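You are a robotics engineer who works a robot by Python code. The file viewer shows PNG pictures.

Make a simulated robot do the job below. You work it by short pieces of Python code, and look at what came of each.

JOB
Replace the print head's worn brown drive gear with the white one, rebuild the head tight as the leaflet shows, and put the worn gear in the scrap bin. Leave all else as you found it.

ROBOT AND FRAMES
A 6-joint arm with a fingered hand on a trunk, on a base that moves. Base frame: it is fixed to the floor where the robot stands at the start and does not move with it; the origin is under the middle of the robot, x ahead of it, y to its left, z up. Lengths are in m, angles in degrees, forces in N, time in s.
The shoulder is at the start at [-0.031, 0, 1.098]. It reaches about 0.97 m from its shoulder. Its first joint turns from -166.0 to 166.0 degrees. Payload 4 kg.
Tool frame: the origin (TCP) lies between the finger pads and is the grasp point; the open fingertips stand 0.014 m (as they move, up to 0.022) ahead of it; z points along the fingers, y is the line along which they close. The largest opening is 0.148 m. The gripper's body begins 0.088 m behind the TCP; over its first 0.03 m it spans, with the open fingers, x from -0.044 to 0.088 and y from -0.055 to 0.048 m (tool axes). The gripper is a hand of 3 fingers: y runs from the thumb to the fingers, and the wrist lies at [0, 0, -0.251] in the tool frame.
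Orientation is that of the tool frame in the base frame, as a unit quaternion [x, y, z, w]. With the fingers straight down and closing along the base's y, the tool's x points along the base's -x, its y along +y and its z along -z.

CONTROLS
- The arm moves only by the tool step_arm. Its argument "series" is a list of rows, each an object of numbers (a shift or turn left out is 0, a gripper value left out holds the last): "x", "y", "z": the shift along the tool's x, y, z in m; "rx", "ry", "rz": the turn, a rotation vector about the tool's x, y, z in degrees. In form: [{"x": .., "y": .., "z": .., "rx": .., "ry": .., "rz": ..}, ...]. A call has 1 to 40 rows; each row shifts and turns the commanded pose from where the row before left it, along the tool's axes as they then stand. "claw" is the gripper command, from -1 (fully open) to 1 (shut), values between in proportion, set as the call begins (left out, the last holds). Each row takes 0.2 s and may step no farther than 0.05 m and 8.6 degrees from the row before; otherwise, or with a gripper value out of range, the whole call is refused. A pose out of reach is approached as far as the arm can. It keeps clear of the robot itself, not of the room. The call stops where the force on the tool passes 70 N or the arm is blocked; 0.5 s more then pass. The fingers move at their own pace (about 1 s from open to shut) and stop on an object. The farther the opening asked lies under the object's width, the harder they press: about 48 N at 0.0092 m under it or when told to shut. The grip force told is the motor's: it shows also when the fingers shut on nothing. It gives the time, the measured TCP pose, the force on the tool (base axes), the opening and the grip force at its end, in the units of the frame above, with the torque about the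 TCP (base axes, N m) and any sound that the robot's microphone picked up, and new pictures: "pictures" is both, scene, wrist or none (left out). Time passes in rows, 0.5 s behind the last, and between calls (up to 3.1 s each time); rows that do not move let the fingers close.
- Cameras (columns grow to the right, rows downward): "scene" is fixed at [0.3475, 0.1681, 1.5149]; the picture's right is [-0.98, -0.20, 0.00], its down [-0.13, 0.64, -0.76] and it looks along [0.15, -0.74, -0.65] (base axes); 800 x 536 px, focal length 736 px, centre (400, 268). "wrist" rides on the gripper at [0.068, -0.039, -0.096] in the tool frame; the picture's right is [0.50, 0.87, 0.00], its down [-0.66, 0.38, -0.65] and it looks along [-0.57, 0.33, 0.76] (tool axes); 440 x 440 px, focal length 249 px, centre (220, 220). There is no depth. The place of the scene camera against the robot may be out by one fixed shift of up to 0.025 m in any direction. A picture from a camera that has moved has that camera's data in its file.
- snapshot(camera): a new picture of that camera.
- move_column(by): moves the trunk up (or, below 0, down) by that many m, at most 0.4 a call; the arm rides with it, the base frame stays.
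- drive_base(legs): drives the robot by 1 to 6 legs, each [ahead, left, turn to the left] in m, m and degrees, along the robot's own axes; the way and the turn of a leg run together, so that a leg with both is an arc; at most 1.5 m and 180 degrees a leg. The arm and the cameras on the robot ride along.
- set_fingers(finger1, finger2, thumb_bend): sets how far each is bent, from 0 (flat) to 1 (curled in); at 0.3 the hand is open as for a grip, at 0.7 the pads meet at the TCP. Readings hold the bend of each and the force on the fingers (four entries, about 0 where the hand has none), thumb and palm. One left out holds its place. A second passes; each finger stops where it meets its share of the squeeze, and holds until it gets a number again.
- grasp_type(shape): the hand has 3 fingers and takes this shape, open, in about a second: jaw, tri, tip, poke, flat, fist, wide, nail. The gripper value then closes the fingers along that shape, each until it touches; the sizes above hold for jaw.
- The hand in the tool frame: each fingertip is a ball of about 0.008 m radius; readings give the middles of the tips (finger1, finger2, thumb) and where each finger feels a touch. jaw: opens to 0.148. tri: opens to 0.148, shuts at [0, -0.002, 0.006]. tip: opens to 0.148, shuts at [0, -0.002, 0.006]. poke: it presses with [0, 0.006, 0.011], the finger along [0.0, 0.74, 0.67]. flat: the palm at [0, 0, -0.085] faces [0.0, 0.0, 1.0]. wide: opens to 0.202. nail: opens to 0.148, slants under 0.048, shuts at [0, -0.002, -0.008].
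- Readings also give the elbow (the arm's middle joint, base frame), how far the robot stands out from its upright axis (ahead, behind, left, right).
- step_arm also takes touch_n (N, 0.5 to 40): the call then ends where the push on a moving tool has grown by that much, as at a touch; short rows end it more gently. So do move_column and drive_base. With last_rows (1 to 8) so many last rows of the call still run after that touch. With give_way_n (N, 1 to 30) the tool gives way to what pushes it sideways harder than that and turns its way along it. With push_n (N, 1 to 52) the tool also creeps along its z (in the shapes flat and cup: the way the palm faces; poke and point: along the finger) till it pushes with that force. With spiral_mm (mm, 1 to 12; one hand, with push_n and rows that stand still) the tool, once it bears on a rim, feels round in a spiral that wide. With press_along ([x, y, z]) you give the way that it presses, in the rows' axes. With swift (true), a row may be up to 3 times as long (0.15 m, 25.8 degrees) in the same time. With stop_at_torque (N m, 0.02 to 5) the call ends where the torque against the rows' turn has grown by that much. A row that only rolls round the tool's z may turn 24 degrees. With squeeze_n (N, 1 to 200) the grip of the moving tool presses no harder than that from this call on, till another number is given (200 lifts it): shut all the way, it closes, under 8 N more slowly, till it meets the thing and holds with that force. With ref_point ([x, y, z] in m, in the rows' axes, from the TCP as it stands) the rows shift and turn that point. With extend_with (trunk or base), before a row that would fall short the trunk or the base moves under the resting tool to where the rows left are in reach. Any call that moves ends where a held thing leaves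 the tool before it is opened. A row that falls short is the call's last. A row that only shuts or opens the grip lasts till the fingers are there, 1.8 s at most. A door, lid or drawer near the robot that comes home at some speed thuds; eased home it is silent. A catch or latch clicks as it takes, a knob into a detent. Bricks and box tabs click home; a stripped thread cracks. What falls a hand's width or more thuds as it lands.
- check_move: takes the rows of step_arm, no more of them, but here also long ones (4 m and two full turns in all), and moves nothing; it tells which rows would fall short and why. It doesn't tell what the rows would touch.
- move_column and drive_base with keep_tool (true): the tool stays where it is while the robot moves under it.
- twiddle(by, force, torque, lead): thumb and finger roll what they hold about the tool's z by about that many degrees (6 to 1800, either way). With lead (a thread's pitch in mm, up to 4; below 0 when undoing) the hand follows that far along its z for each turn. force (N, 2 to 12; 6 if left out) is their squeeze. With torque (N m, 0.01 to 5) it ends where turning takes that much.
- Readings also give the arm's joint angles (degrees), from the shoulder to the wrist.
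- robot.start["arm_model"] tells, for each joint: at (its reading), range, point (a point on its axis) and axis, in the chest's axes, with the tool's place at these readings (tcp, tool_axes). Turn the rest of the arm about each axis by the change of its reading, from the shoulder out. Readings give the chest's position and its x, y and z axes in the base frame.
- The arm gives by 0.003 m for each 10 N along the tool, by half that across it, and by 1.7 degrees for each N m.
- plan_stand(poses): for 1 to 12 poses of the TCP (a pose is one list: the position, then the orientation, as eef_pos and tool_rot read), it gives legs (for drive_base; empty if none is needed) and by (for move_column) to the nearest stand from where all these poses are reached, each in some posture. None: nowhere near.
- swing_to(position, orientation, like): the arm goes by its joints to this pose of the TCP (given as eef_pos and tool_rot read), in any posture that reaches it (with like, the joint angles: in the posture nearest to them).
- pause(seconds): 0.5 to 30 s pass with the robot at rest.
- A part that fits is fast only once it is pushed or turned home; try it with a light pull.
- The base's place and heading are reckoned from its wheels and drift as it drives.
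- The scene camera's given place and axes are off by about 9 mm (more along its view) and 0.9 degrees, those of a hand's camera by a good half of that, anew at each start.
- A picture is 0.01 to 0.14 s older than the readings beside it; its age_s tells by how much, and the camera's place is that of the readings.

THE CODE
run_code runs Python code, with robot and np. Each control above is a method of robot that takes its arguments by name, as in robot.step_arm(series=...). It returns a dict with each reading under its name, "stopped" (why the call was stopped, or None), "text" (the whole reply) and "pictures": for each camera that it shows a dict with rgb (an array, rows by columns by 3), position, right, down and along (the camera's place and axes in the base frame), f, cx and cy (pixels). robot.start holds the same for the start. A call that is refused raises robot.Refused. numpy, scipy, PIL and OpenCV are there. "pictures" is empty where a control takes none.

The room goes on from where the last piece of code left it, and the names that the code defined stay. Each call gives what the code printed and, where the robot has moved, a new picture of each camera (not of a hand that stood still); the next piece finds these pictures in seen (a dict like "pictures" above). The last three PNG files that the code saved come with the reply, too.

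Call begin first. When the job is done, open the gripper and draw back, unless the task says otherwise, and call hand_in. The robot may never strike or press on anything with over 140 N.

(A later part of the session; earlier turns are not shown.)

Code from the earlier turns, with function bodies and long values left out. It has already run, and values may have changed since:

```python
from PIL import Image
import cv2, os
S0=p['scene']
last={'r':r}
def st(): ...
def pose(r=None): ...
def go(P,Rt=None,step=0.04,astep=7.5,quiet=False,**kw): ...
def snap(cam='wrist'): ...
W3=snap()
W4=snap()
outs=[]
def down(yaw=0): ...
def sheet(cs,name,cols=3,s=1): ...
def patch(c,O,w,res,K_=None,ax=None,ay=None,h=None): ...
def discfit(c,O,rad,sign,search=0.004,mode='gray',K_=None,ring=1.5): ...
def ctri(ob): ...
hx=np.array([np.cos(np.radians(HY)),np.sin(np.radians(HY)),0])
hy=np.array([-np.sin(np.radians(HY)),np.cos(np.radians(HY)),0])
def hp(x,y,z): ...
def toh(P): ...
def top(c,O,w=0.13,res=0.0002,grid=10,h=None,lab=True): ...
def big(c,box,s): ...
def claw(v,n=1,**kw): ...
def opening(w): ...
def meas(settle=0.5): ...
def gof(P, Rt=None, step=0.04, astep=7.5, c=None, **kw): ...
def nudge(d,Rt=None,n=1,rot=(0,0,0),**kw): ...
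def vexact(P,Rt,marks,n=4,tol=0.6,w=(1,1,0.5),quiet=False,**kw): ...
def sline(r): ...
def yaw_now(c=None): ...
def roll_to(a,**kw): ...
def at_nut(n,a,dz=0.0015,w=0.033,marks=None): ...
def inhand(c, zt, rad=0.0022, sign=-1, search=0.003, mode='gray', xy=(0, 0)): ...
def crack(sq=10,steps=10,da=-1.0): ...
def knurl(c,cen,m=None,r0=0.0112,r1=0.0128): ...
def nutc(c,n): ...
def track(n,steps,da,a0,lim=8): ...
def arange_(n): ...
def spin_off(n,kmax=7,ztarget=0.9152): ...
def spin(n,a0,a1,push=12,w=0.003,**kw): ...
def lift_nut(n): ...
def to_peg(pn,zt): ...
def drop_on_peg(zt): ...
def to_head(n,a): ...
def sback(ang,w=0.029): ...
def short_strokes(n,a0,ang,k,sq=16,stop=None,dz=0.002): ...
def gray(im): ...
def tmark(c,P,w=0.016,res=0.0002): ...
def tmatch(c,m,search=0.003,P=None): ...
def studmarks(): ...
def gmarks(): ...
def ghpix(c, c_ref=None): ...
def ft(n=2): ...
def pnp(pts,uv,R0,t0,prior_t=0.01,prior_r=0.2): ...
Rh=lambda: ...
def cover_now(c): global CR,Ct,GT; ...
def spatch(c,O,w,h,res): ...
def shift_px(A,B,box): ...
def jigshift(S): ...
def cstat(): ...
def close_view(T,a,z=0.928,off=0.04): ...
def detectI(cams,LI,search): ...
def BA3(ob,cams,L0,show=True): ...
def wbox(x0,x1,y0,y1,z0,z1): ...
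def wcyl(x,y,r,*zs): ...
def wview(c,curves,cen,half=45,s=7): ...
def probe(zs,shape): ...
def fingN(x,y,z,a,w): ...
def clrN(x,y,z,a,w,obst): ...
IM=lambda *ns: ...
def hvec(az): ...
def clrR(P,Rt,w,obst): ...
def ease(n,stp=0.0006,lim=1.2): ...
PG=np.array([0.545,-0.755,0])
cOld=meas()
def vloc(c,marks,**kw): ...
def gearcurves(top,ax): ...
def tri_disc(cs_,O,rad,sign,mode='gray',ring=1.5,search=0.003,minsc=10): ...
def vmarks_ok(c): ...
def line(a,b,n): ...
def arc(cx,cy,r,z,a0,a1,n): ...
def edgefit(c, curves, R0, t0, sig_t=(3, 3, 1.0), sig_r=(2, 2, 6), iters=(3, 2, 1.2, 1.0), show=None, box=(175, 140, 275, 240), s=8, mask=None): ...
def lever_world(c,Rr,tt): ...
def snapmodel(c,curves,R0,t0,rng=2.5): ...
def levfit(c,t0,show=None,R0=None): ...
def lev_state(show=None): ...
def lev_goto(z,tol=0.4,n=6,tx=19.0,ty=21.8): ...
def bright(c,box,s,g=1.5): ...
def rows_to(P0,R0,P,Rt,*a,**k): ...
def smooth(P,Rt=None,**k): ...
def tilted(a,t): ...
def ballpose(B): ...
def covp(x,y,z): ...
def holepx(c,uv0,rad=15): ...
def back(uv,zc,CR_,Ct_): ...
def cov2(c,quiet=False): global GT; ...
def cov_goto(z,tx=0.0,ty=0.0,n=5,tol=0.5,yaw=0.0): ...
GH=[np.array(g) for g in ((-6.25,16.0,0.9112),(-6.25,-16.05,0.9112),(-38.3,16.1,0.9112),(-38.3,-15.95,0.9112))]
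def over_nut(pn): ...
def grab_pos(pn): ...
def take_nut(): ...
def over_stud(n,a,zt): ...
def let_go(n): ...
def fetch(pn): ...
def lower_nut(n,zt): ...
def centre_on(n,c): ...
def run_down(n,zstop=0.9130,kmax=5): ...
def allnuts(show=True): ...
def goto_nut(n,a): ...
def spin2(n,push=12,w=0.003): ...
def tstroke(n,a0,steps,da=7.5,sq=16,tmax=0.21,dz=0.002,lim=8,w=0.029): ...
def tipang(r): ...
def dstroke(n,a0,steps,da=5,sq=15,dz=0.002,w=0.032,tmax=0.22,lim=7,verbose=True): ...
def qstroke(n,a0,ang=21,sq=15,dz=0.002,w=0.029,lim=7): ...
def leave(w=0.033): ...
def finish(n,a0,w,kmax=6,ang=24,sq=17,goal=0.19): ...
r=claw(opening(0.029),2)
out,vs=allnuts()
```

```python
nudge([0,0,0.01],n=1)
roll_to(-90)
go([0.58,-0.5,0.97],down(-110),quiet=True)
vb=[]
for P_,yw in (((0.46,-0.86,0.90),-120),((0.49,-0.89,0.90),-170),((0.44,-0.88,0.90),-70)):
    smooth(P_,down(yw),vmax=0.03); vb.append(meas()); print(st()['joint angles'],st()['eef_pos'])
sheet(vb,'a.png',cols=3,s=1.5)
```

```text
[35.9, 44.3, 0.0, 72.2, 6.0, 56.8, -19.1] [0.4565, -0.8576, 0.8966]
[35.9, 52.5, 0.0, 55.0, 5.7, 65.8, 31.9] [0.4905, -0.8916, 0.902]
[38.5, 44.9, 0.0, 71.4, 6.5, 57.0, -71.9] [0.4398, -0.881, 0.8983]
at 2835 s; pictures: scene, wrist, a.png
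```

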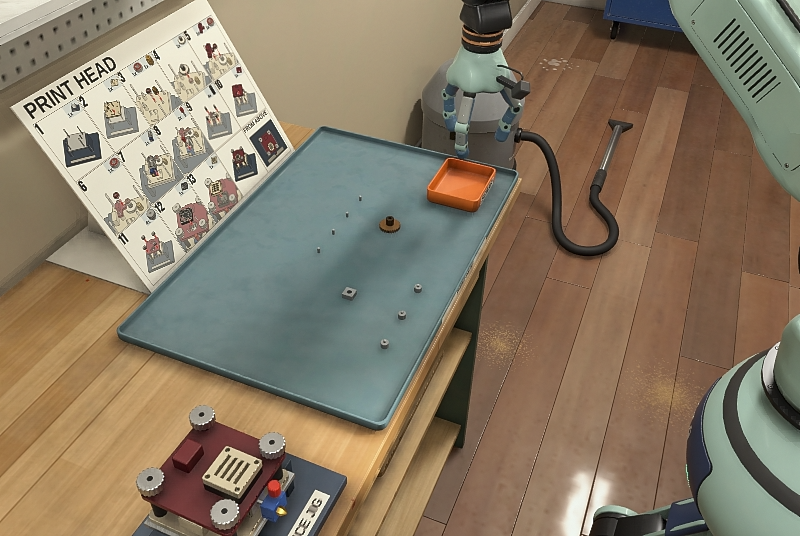

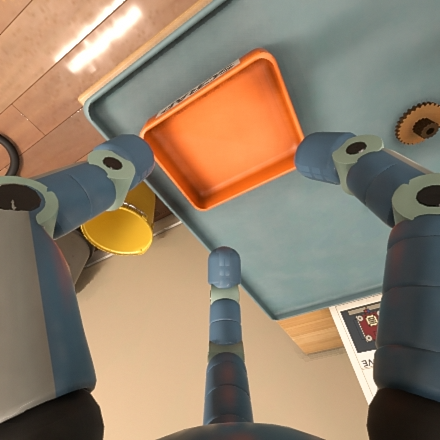

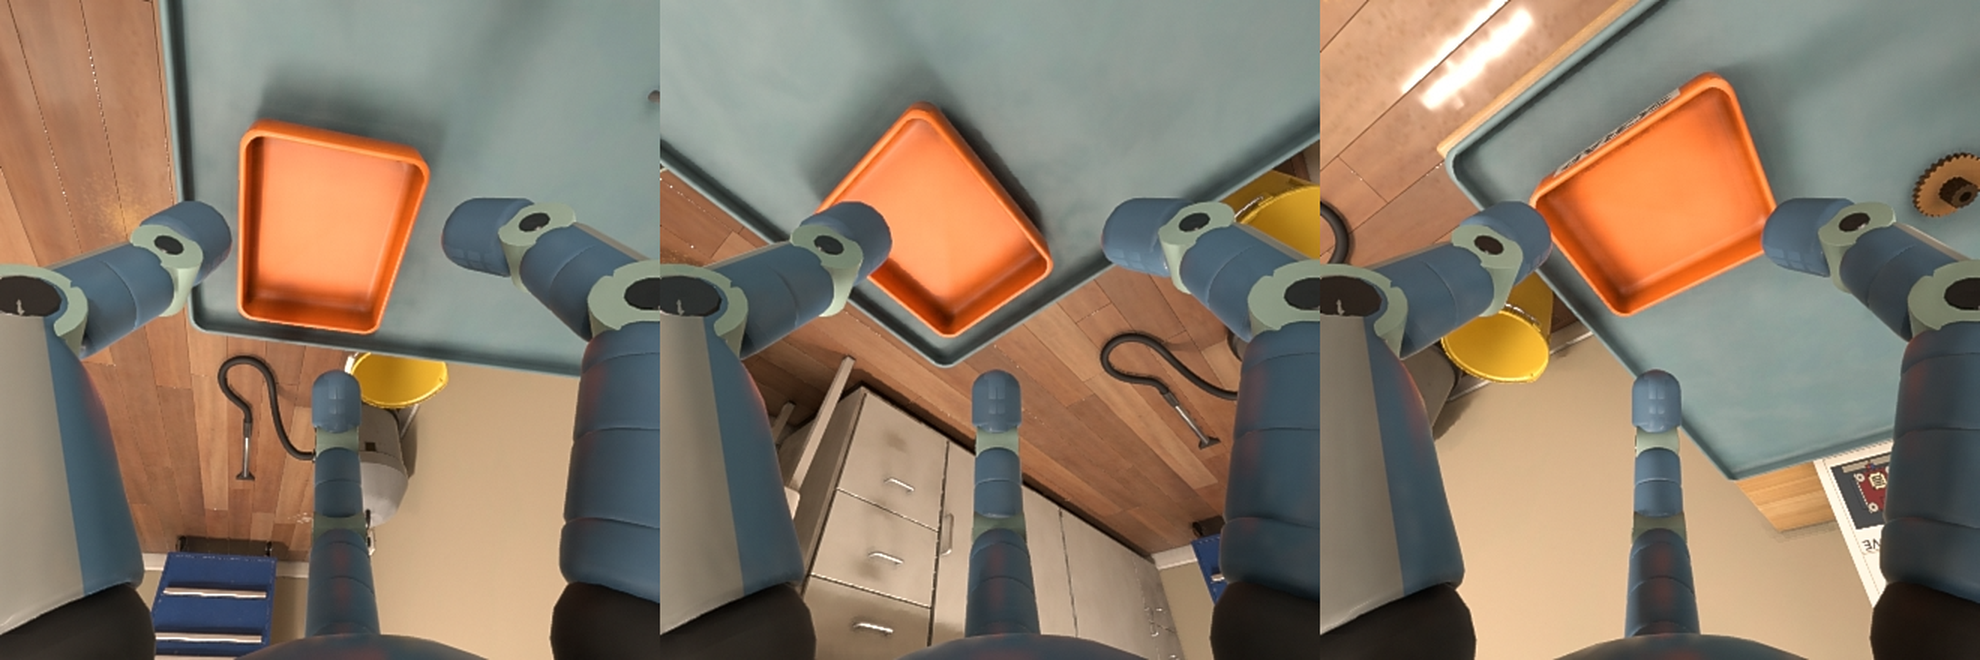

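```python
for z in (0.806,0.812,0.818):
    pass
def binfit(z):
    ms=[]
    for c in vb:
        p=patch(c,np.array([0.445,-0.895,z]),0.16,0.0005,ax=-hy,ay=-hx).astype(float)
        ms.append(cv2.GaussianBlur(p[...,0]-p[...,2],(0,0),0.7))
    return ms
sheet([patch(c,np.array([0.445,-0.895,z]),0.16,0.0004,ax=-hy,ay=-hx) for z in (0.806,0.814) for c in vb],'a.png',cols=3)
s_=1.5
print(ctri([(vb[0],378/s_,334/s_),(vb[1],(1052-660)/s_,270/s_),(vb[2],(1620-1320)/s_,315/s_)]))
print(ctri([(vb[0],242/s_,318/s_),(vb[1],(948-660)/s_,335/s_),(vb[2],(1531-1320)/s_,203/s_)]))
print(PG,cOld['P'])
```

```text
(array([ 0.4826, -0.9429,  0.8105]), [2.7, 1.1, 1.7])
(array([ 0.4003, -0.9275,  0.8092]), [2.0, 1.9, 0.4])
[ 0.545 -0.755  0.   ] [ 0.5453 -0.7547  0.8292]
at 2835 s; pictures: a.png
```

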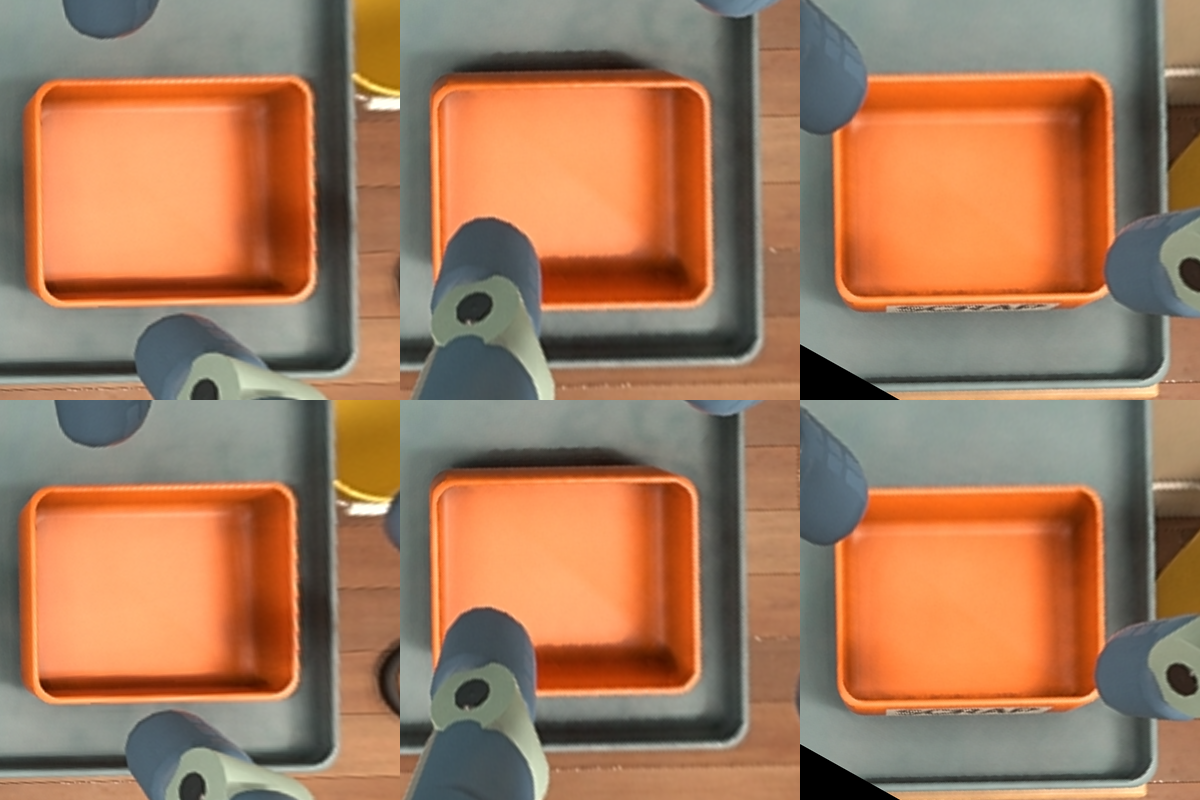

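```python
BIN=np.array([0.4509,-0.8850,0.7865])
Rt=down(-131.5)
smooth([0.5455,-0.755,0.87],Rt,vmax=0.025)
r=robot.grasp_type(shape='nail'); last['r']=r
claw(opening(0.03),3,squeeze_n=7)
PO=np.array([0.5455,-0.755,0.8015]); v0=meas()
smooth(PO+[0,0,0.028],Rt,vmax=0.012,touch_n=4); v1_=meas()
for x in (v0,v1_,cOld): print(discfit(x,PO,0.0027,-1,search=0.004),discfit(x,PO,0.0065,-1,search=0.004))
sheet([top(x,PO,w=0.06,res=0.0001,grid=5) for x in (v0,v1_,cOld)],'a.png',cols=3); print(toh(PO))
```

```text
(array([223.4362, 150.9993]), array([ 0.5455, -0.7571,  0.8015]), np.float32(52.665905)) (array([223.4489, 145.3267]), array([ 0.5464, -0.7531,  0.8015]), np.float32(46.27071))
(array([224.4231, 181.3961]), array([ 0.5456, -0.7568,  0.8015]), np.float32(40.44255)) (array([224.5569, 173.6023]), array([ 0.5467, -0.7518,  0.8015]), np.float32(36.350014))
(array([221.3798, 179.9473]), array([ 0.5456, -0.7562,  0.8015]), np.float32(43.154858)) None
[  64.9754 -549.8971    0.8015]
at 2846 s; pictures: scene, wrist, a.png
```

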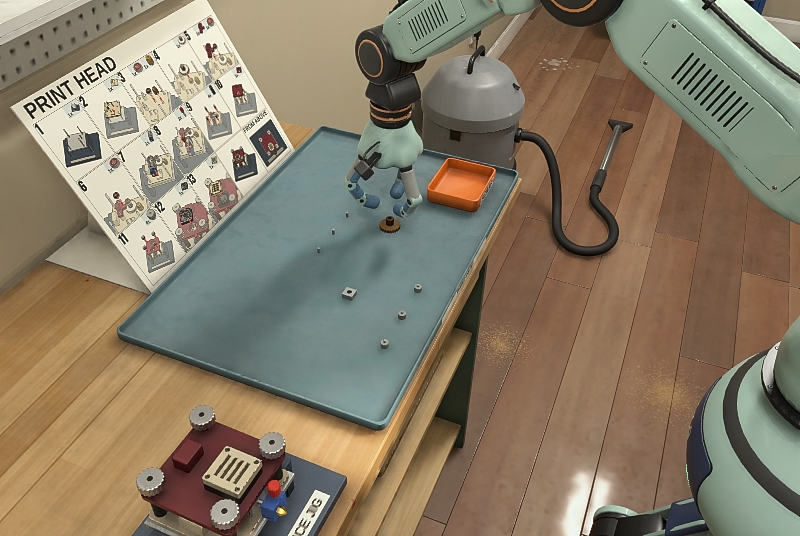

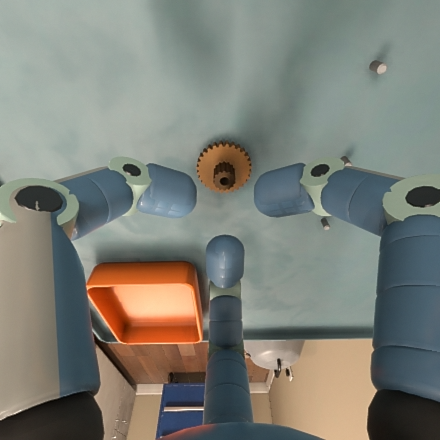

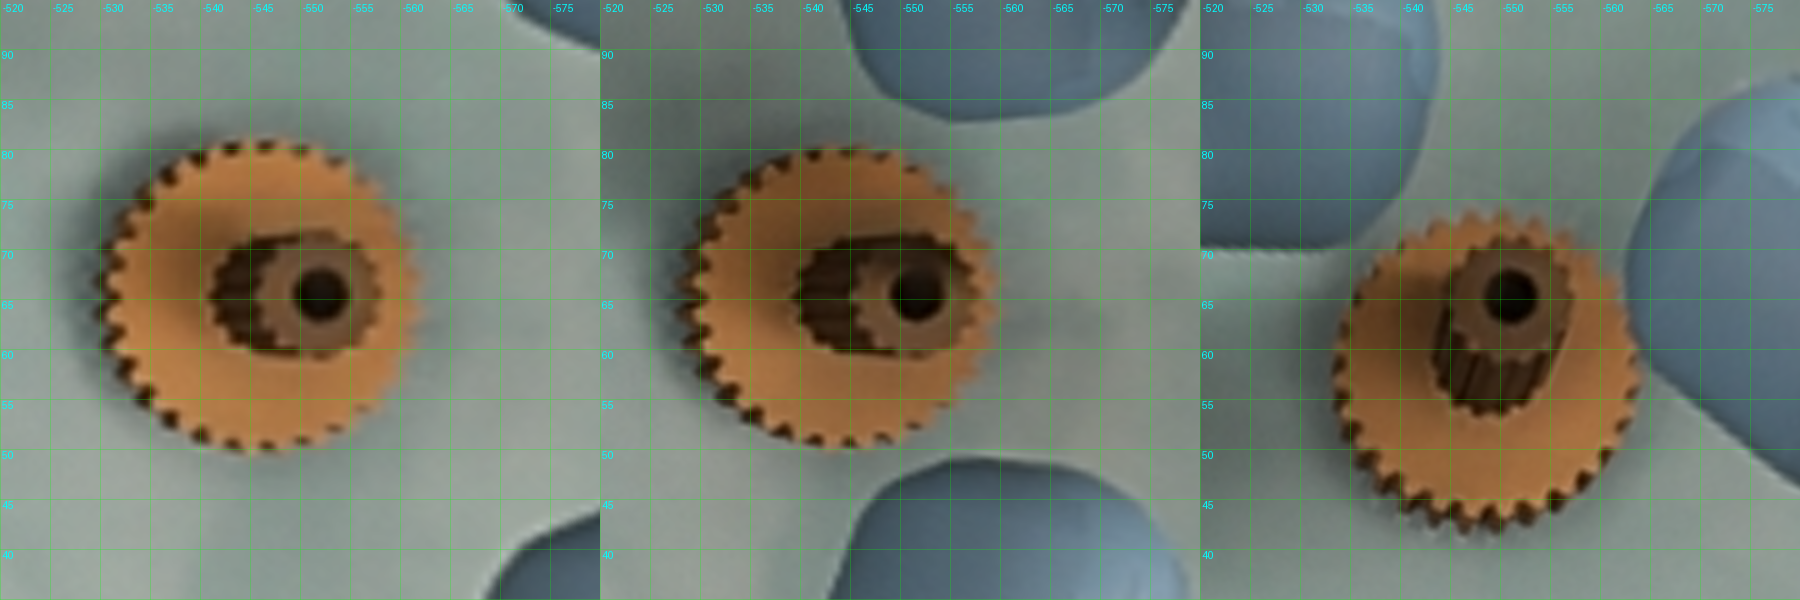

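```python
PO=np.array([0.5456,-0.7566,0.8017]); gm=[(PO,0.0027,-1,'gray',25)]
claw(opening(0.017),3)
c=vexact(PO+[0,0,0.008],Rt,gm,tol=0.8,step=0.008,touch_n=3,n=3)
r=gof(PO+[0,0,-0.0042],Rt,c=c,step=0.002,touch_n=3); print(sline(r))
c=vexact(PO+[0,0,-0.0042],Rt,gm,tol=0.7,step=0.002,touch_n=3,n=3); v0=c
assert max(st()['finger forces'])<1.5
r=claw(1,3,squeeze_n=7); print(sline(r),r['mean force'])
r=nudge([0,0,0.012],n=4); print(sline(r))
c=meas(); print(c['P'],inhand(c,-0.0042,0.0027,-1))
sheet([bright(x,(135,105,315,285),4) for x in (v0,c)],'a.png',cols=2)
```

```text
err mm [ 0.1062 -0.1802 -0.018 ] [ 0.0219 -0.2837 -0.0054] nv 1
F[-0.7, -0.5, -0.7] Tz-0.02 op0.0170 ff[0.0, 0.1, 0.0] J7 5.4 
err mm [-0.0354  0.44    0.9832] [ 0.0428 -0.1992 -0.0008] nv 1
F[0.7, 0.3, 1.1] Tz-0.02 op0.0082 ff[5.7, 6.1, 5.2] J7 5.4  [0.01, -0.17, 1.27]
F[-0.2, 0.5, -0.5] Tz0.03 op0.0083 ff[5.7, 5.7, 5.4] J7 5.4 
[ 0.5451 -0.7555  0.8093] (array([-0.0015,  0.0003, -0.0042]), np.float32(40.067894))
at 2854 s; pictures: scene, wrist, a.png
```

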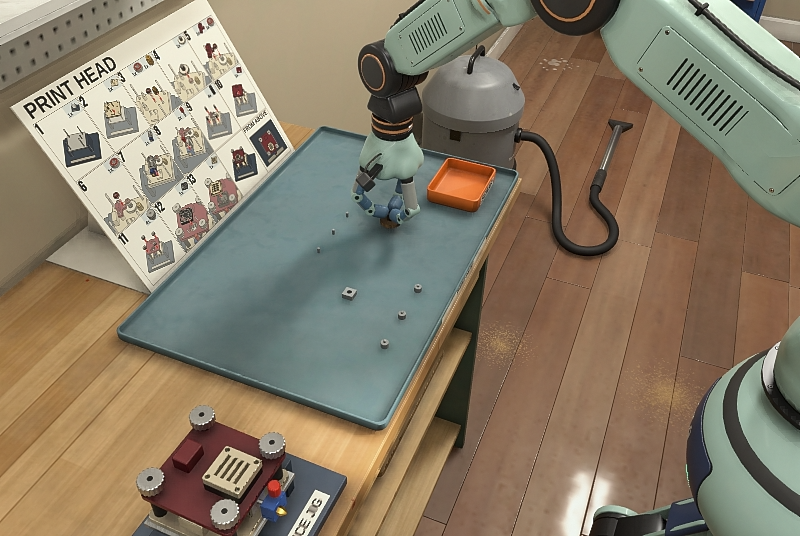

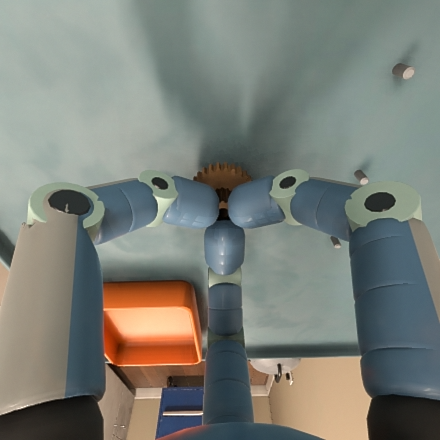

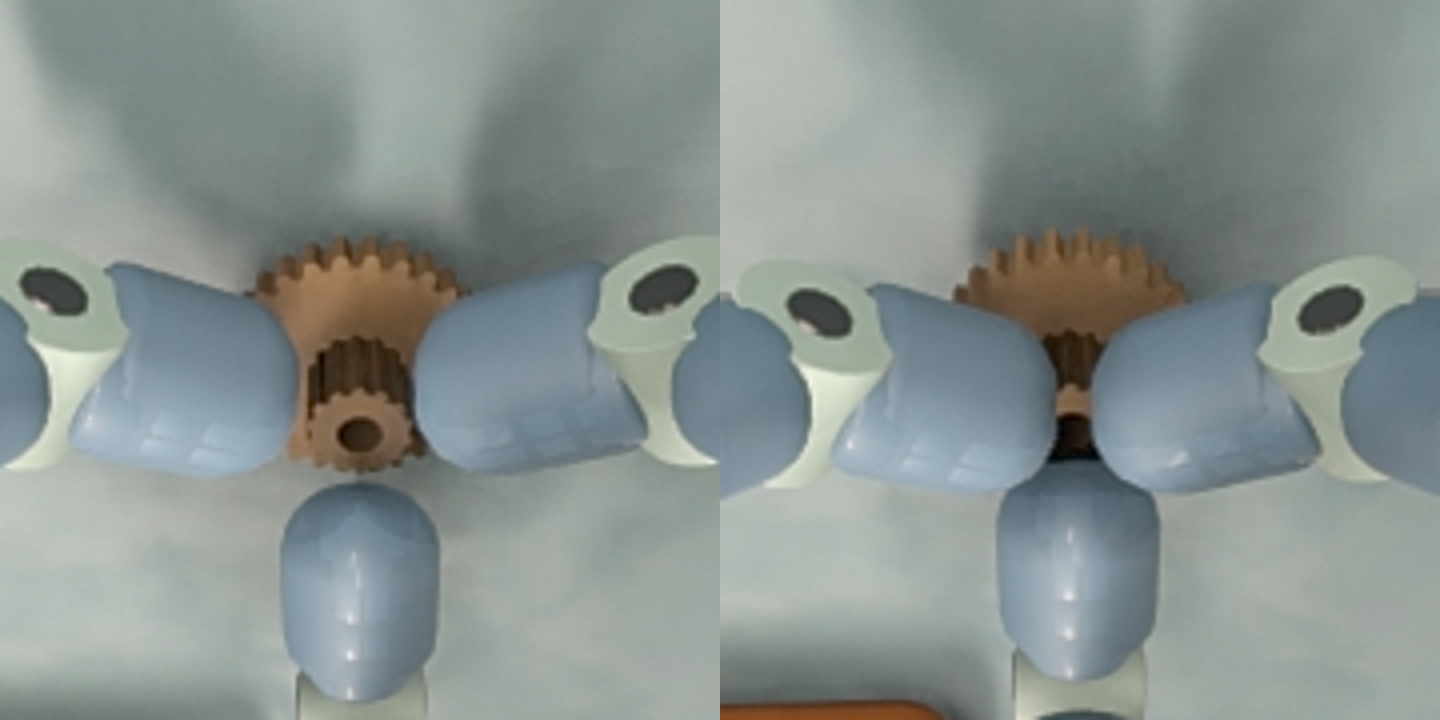

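```python
smooth(np.r_[pose()[0][:2],0.845],Rt,vmax=0.015); assert st()['opening']>0.005
r=smooth(np.r_[BIN[:2],0.84],Rt,vmax=0.02); print(sline(r)); assert st()['opening']>0.005
c=vexact(np.r_[BIN[:2],0.822],Rt,[],tol=1.2,n=2,step=0.006,touch_n=3); v0=c
r=nudge([0,0,-0.024],n=16,touch_n=2.5); print(r['eef_pos'],sline(r),r.get('touch'))
c=meas(); print(st()['mean force'])
sheet([v0,c],'a.png',cols=2,s=1.8)
```

```text
F[-0.7, -0.2, 0.4] Tz0.03 op0.0075 ff[4.4, 5.2, 5.9] J7 -10.3 
err mm [ 1.0789 -0.4312  0.1664] [-0.0168  0.144  -0.0924] nv None
[0.4517, -0.8848, 0.8041] F[-0.1, 0.3, 0.4] Tz0.01 op0.0078 ff[5.1, 5.6, 6.4] J7 -9.7 stopped in row 14: the force on the tool changed by as much as was asked; the commanded pose now lies on the row's line, as far along as the tool got [[0.0053, 0.0012, -0.0018], [-0.0071, 0.0009, -0.0014], [-0.0011, -0.0079, -0.0014]]
[-0.16, 0.18, 0.43]
at 2864 s; pictures: scene, wrist, a.png
```

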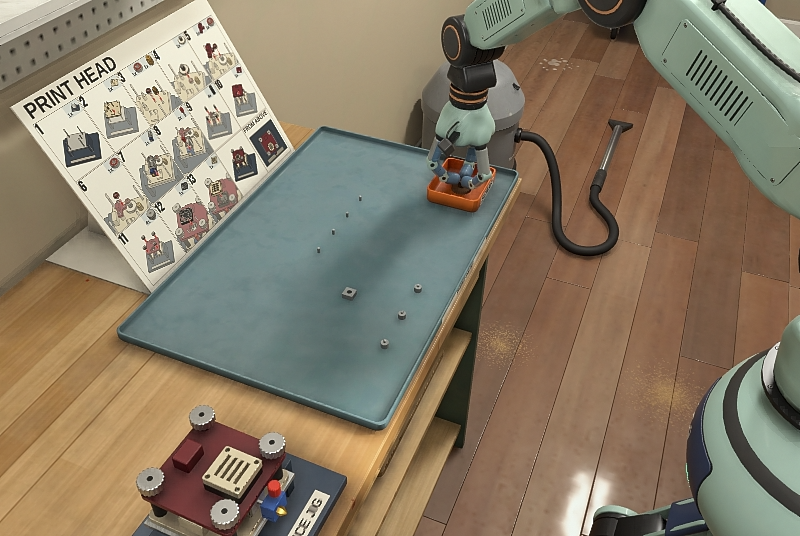

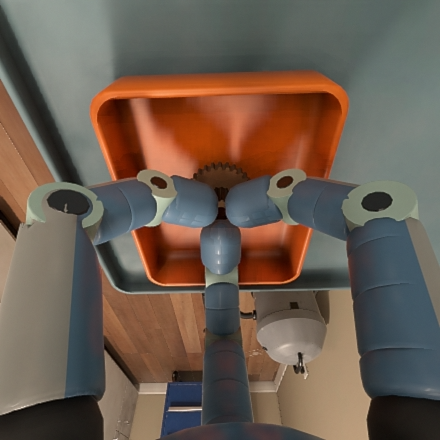

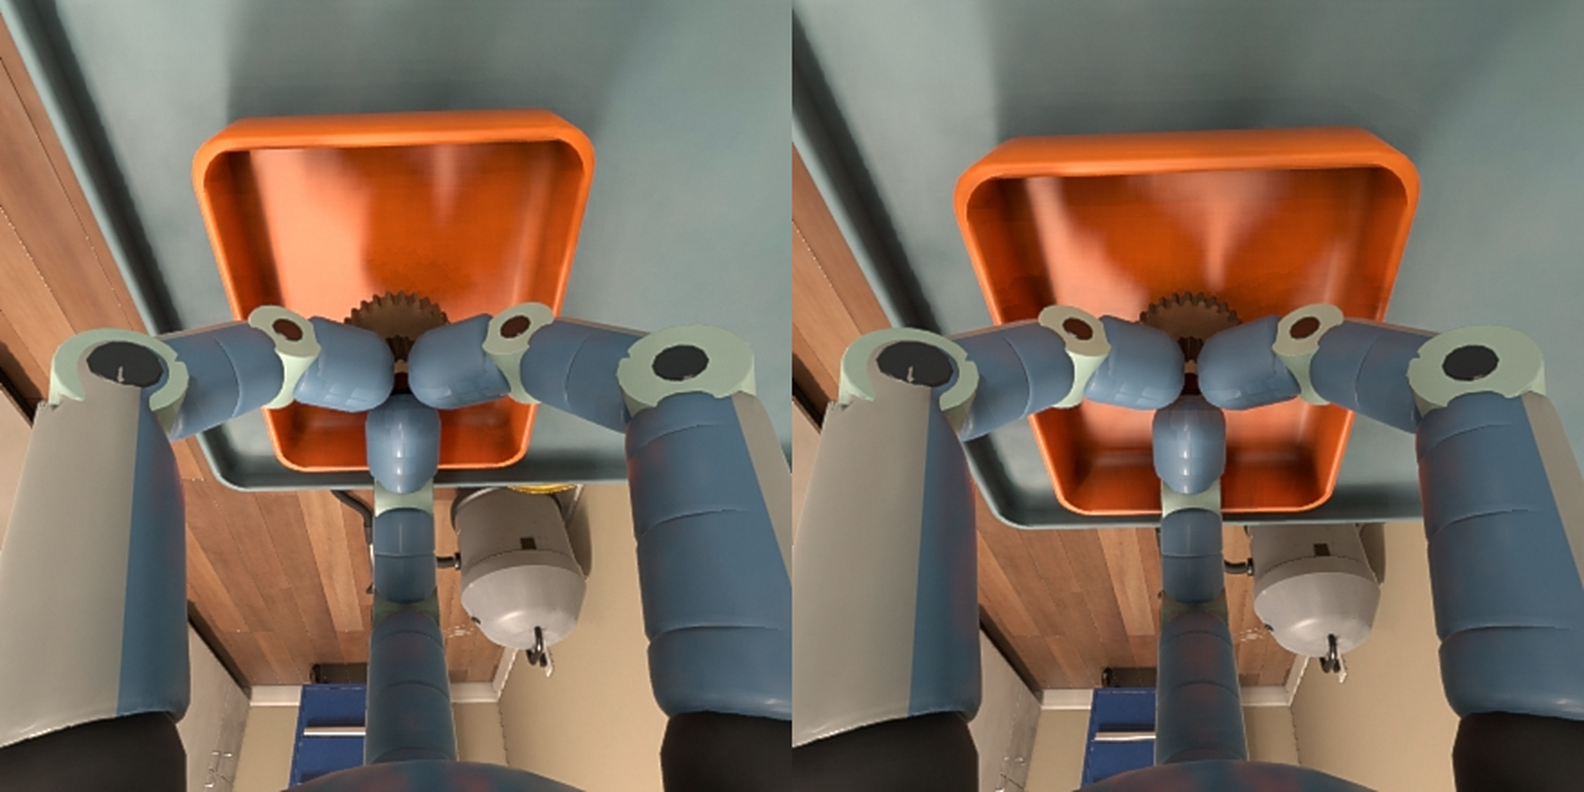

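```python
ease(4,stp=0.0007,lim=0.9)
r=claw(opening(0.015),3); print(sline(r),r['mean force'])
r=nudge([0,0,0.02],n=7,touch_n=3); print(sline(r))
r=nudge([0,0,0.05],n=3)
r=claw(opening(0.0735),2)
c=meas(); Image.fromarray(c['rgb']).resize((880,880),Image.LANCZOS).save('a.png')
```

```text
[0.4519, -0.8846, 0.8024] [-0.37, 0.43, 2.11] [6.4, 5.5, 6.5]
F[-0.1, 0.9, -0.9] Tz-0.01 op0.0155 ff[0.0, 0.0, 0.0] J7 -9.7  [0.17, 0.26, 0.66]
F[-0.3, 0.2, -0.4] Tz-0.01 op0.0155 ff[0.1, 0.0, 0.1] J7 -9.6
at 2871 s; pictures: scene, wrist, a.png
```

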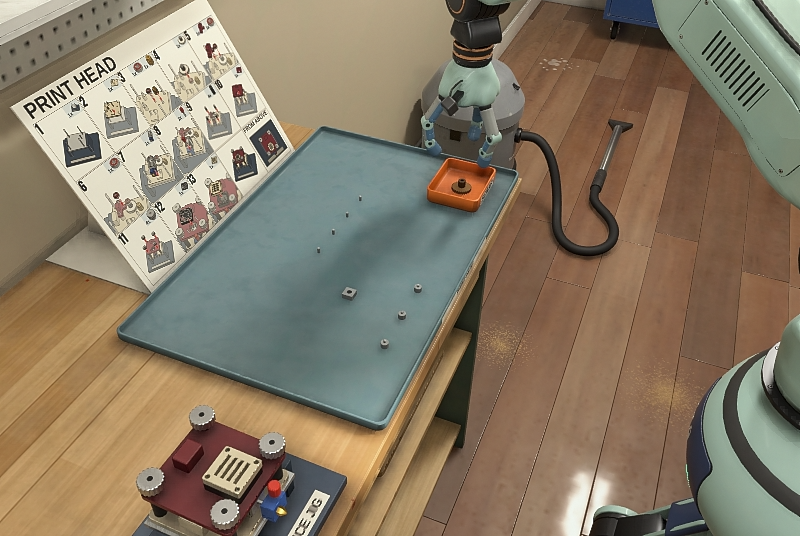

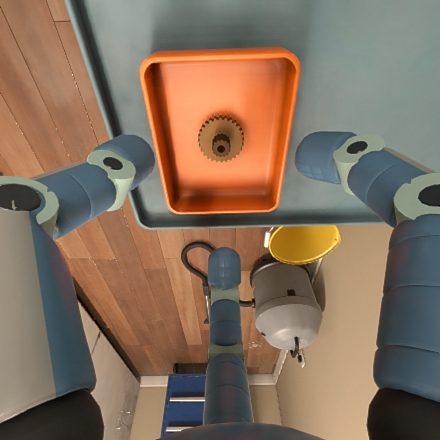

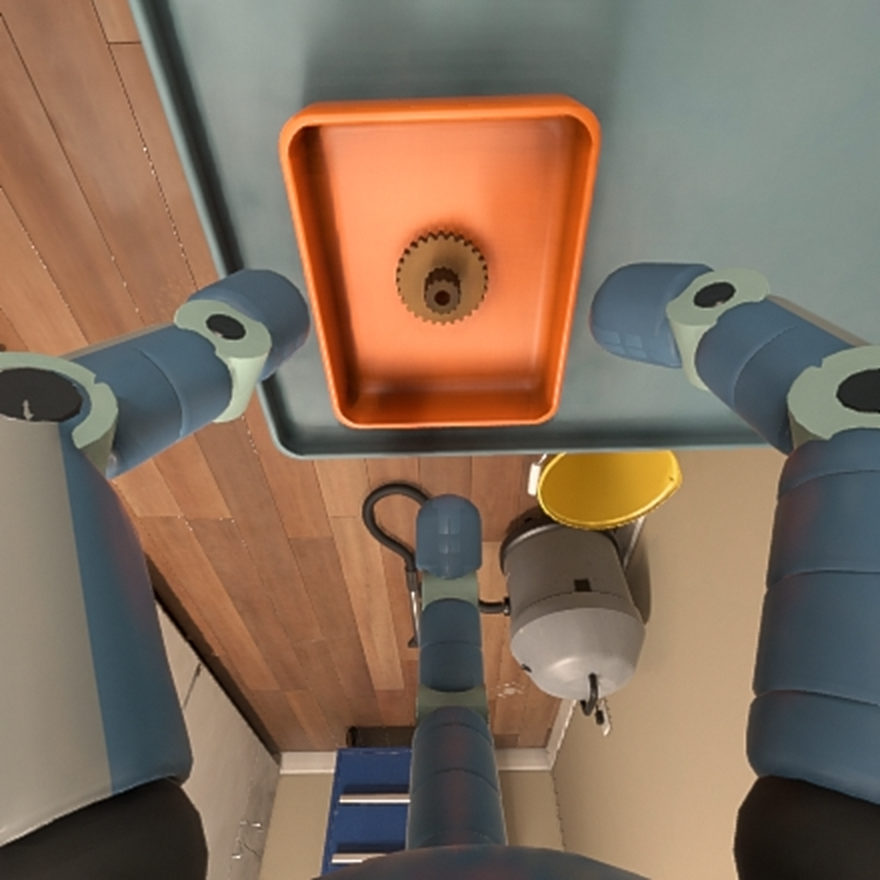

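```python
smooth([0.45,-0.80,1.02],down(-110),vmax=0.03)
smooth([0.42,-0.55,1.08],down(-60),vmax=0.035)
r=robot.grasp_type(shape='jaw'); last['r']=r
r=claw(-1,2,squeeze_n=200); print(sline(r))
S=snap('scene'); print(jigshift(S))
for box in [(25,90,110,130),(125,225,185,285),(120,315,160,345),(428,190,480,214)]: print(box,shift_px(S0,S,box))
sheet([big(S0,(120,390,360,536),4),big(S,(120,390,360,536),4)],'a.png',cols=2)
print(type(outs),len(outs),[getattr(o,'shape',None) for o in outs]); print([f for f in os.listdir('.') if f.endswith('.png')])
```

```text
F[0.1, -1.0, 0.4] Tz0.00 op0.1462 ff[0.0, 0.0, 0.1] J7 -51.1 
[([-2.4, 0.8], 0.96), ([-3.1, 1.1], 0.94)]
(25, 90, 110, 130) (np.float64(0.0), np.float64(0.0), 1.0)
(125, 225, 185, 285) (np.float64(0.0), np.float64(0.0), 1.0)
(120, 315, 160, 345) (np.float64(0.0), np.float64(0.0), 1.0)
(428, 190, 480, 214) (np.float64(0.0), np.float64(0.125), 0.78)
<class 'list'> 2 [None, None]
['a.png', 'now.png', 'c.png', 'b.png']
at 2877 s; pictures: scene, wrist, a.png
```

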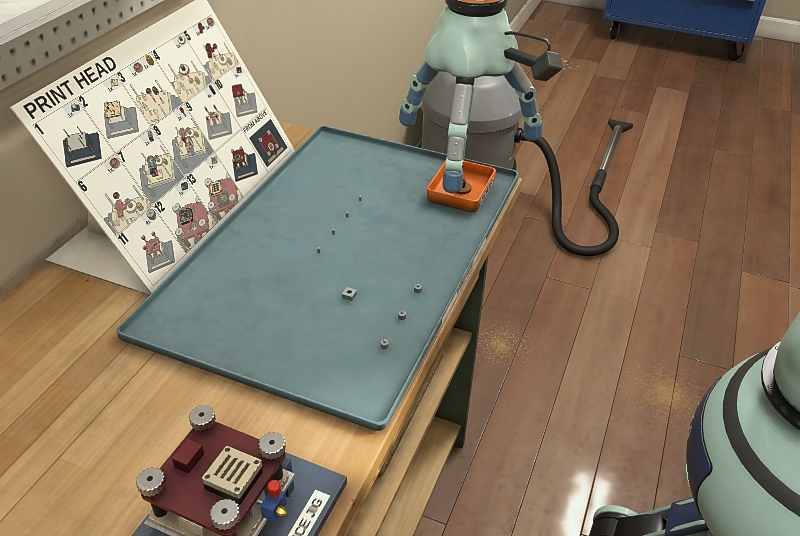

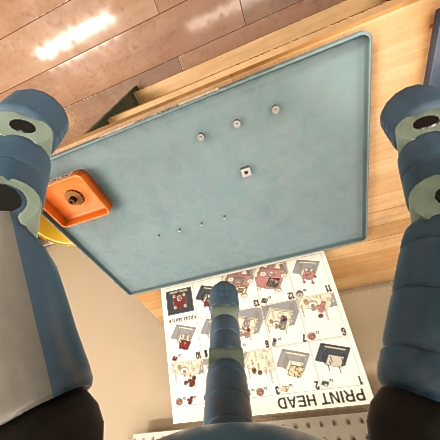

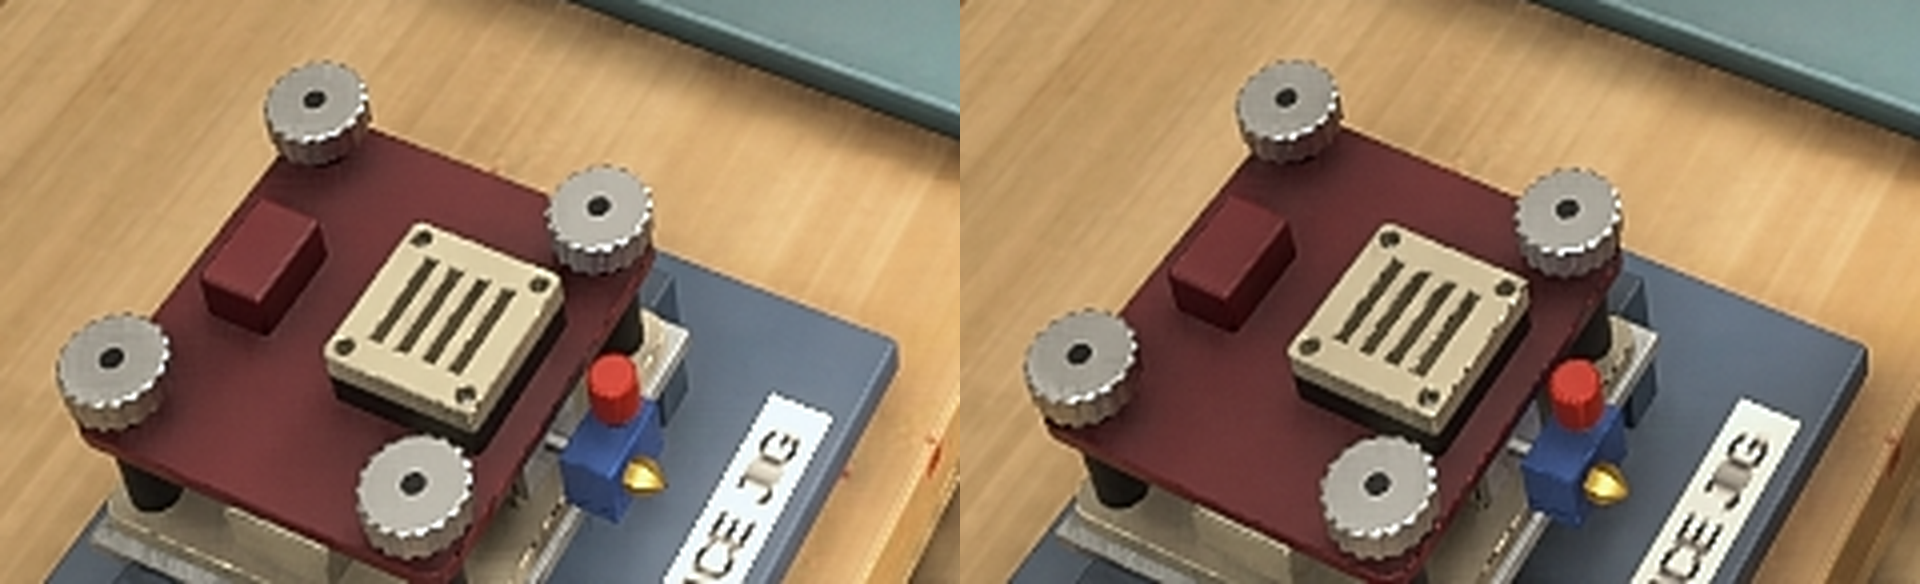

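```python
ims=[np.array(Image.fromarray(x['rgb']).rotate(180).resize((880,880),Image.LANCZOS)) for x in (W3,W4)]
sheet(ims,'a.png',cols=2)
Image.fromarray(big(S,(110,100,300,300),7)).rotate(-35,Image.BICUBIC).save('b.png')
```

```text
at 2877 s; pictures: a.png, b.png
```

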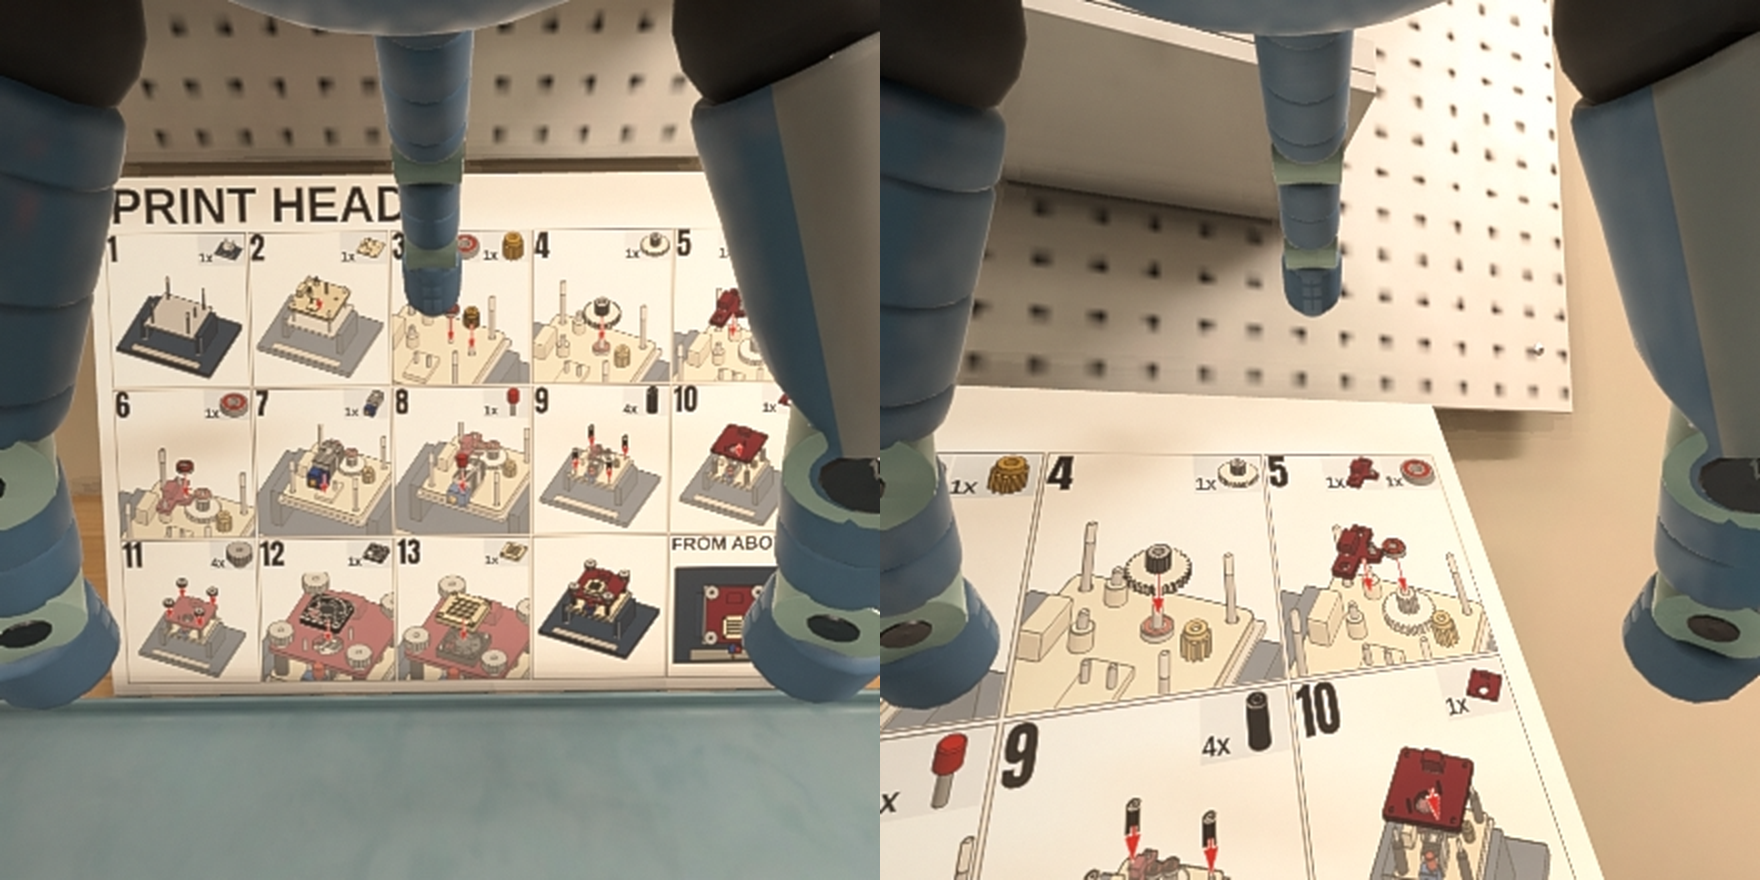

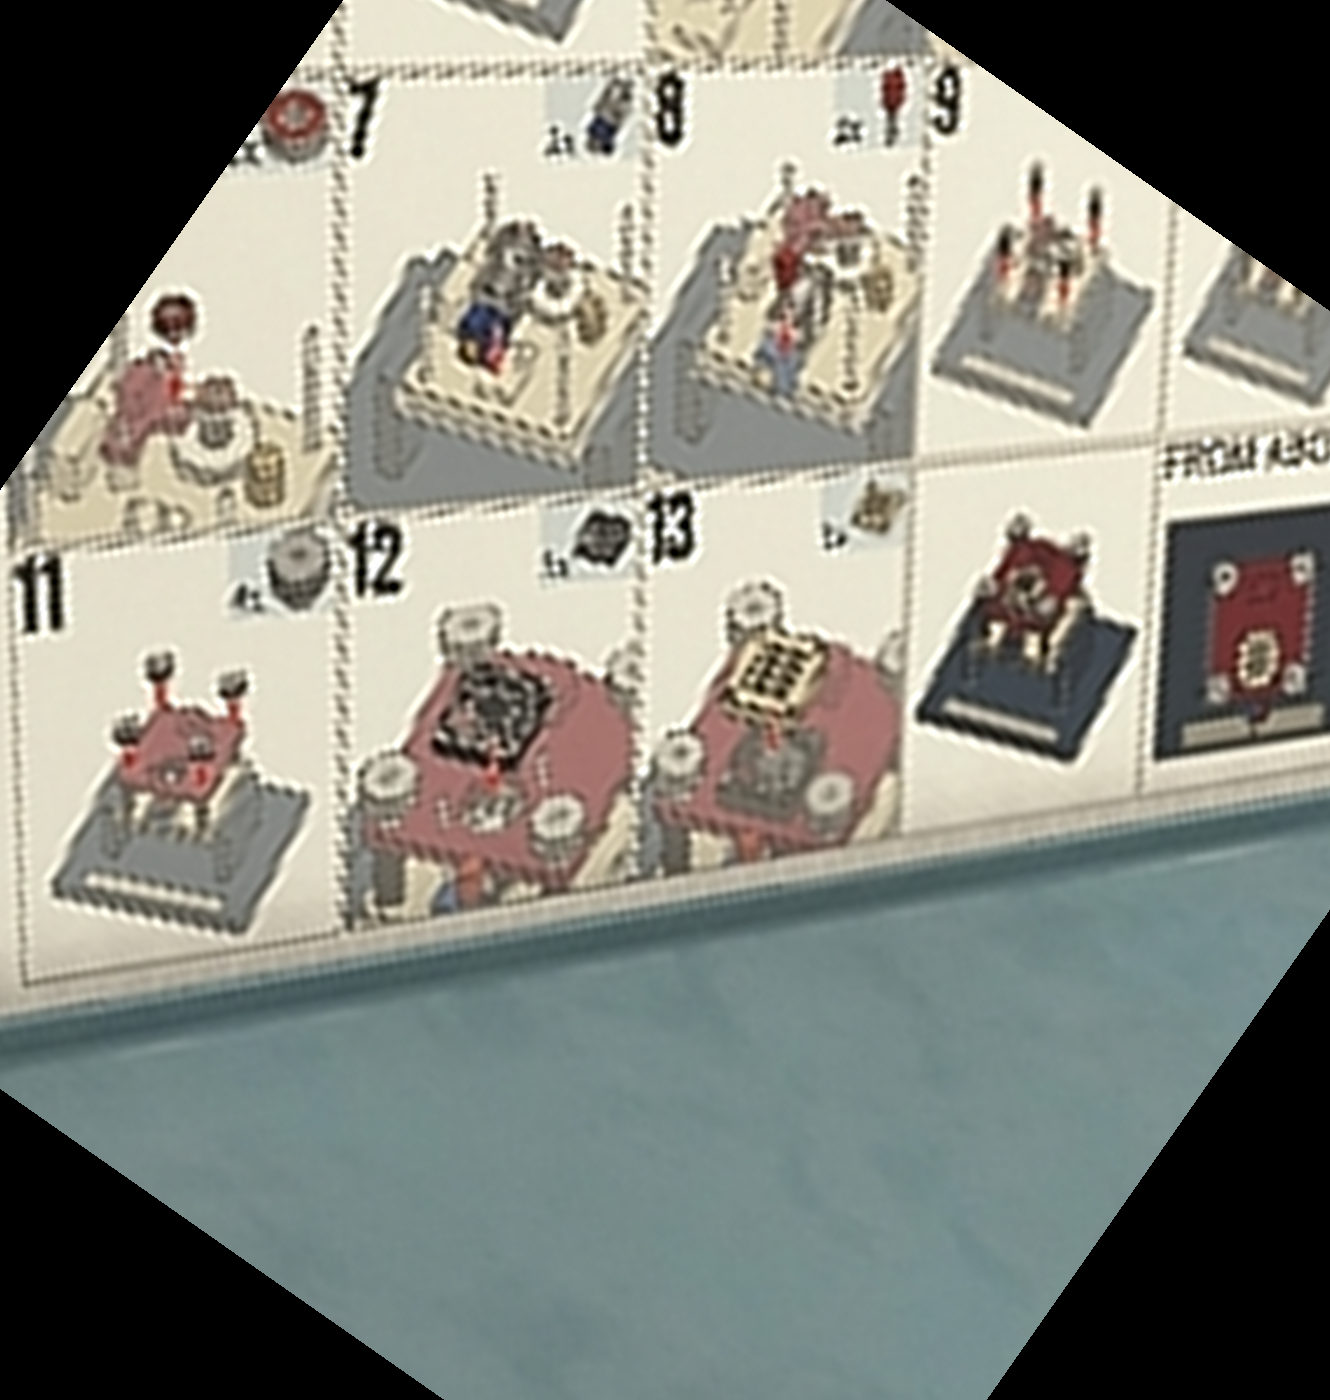

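Request:
hand_in()

```text
Handed in.
```

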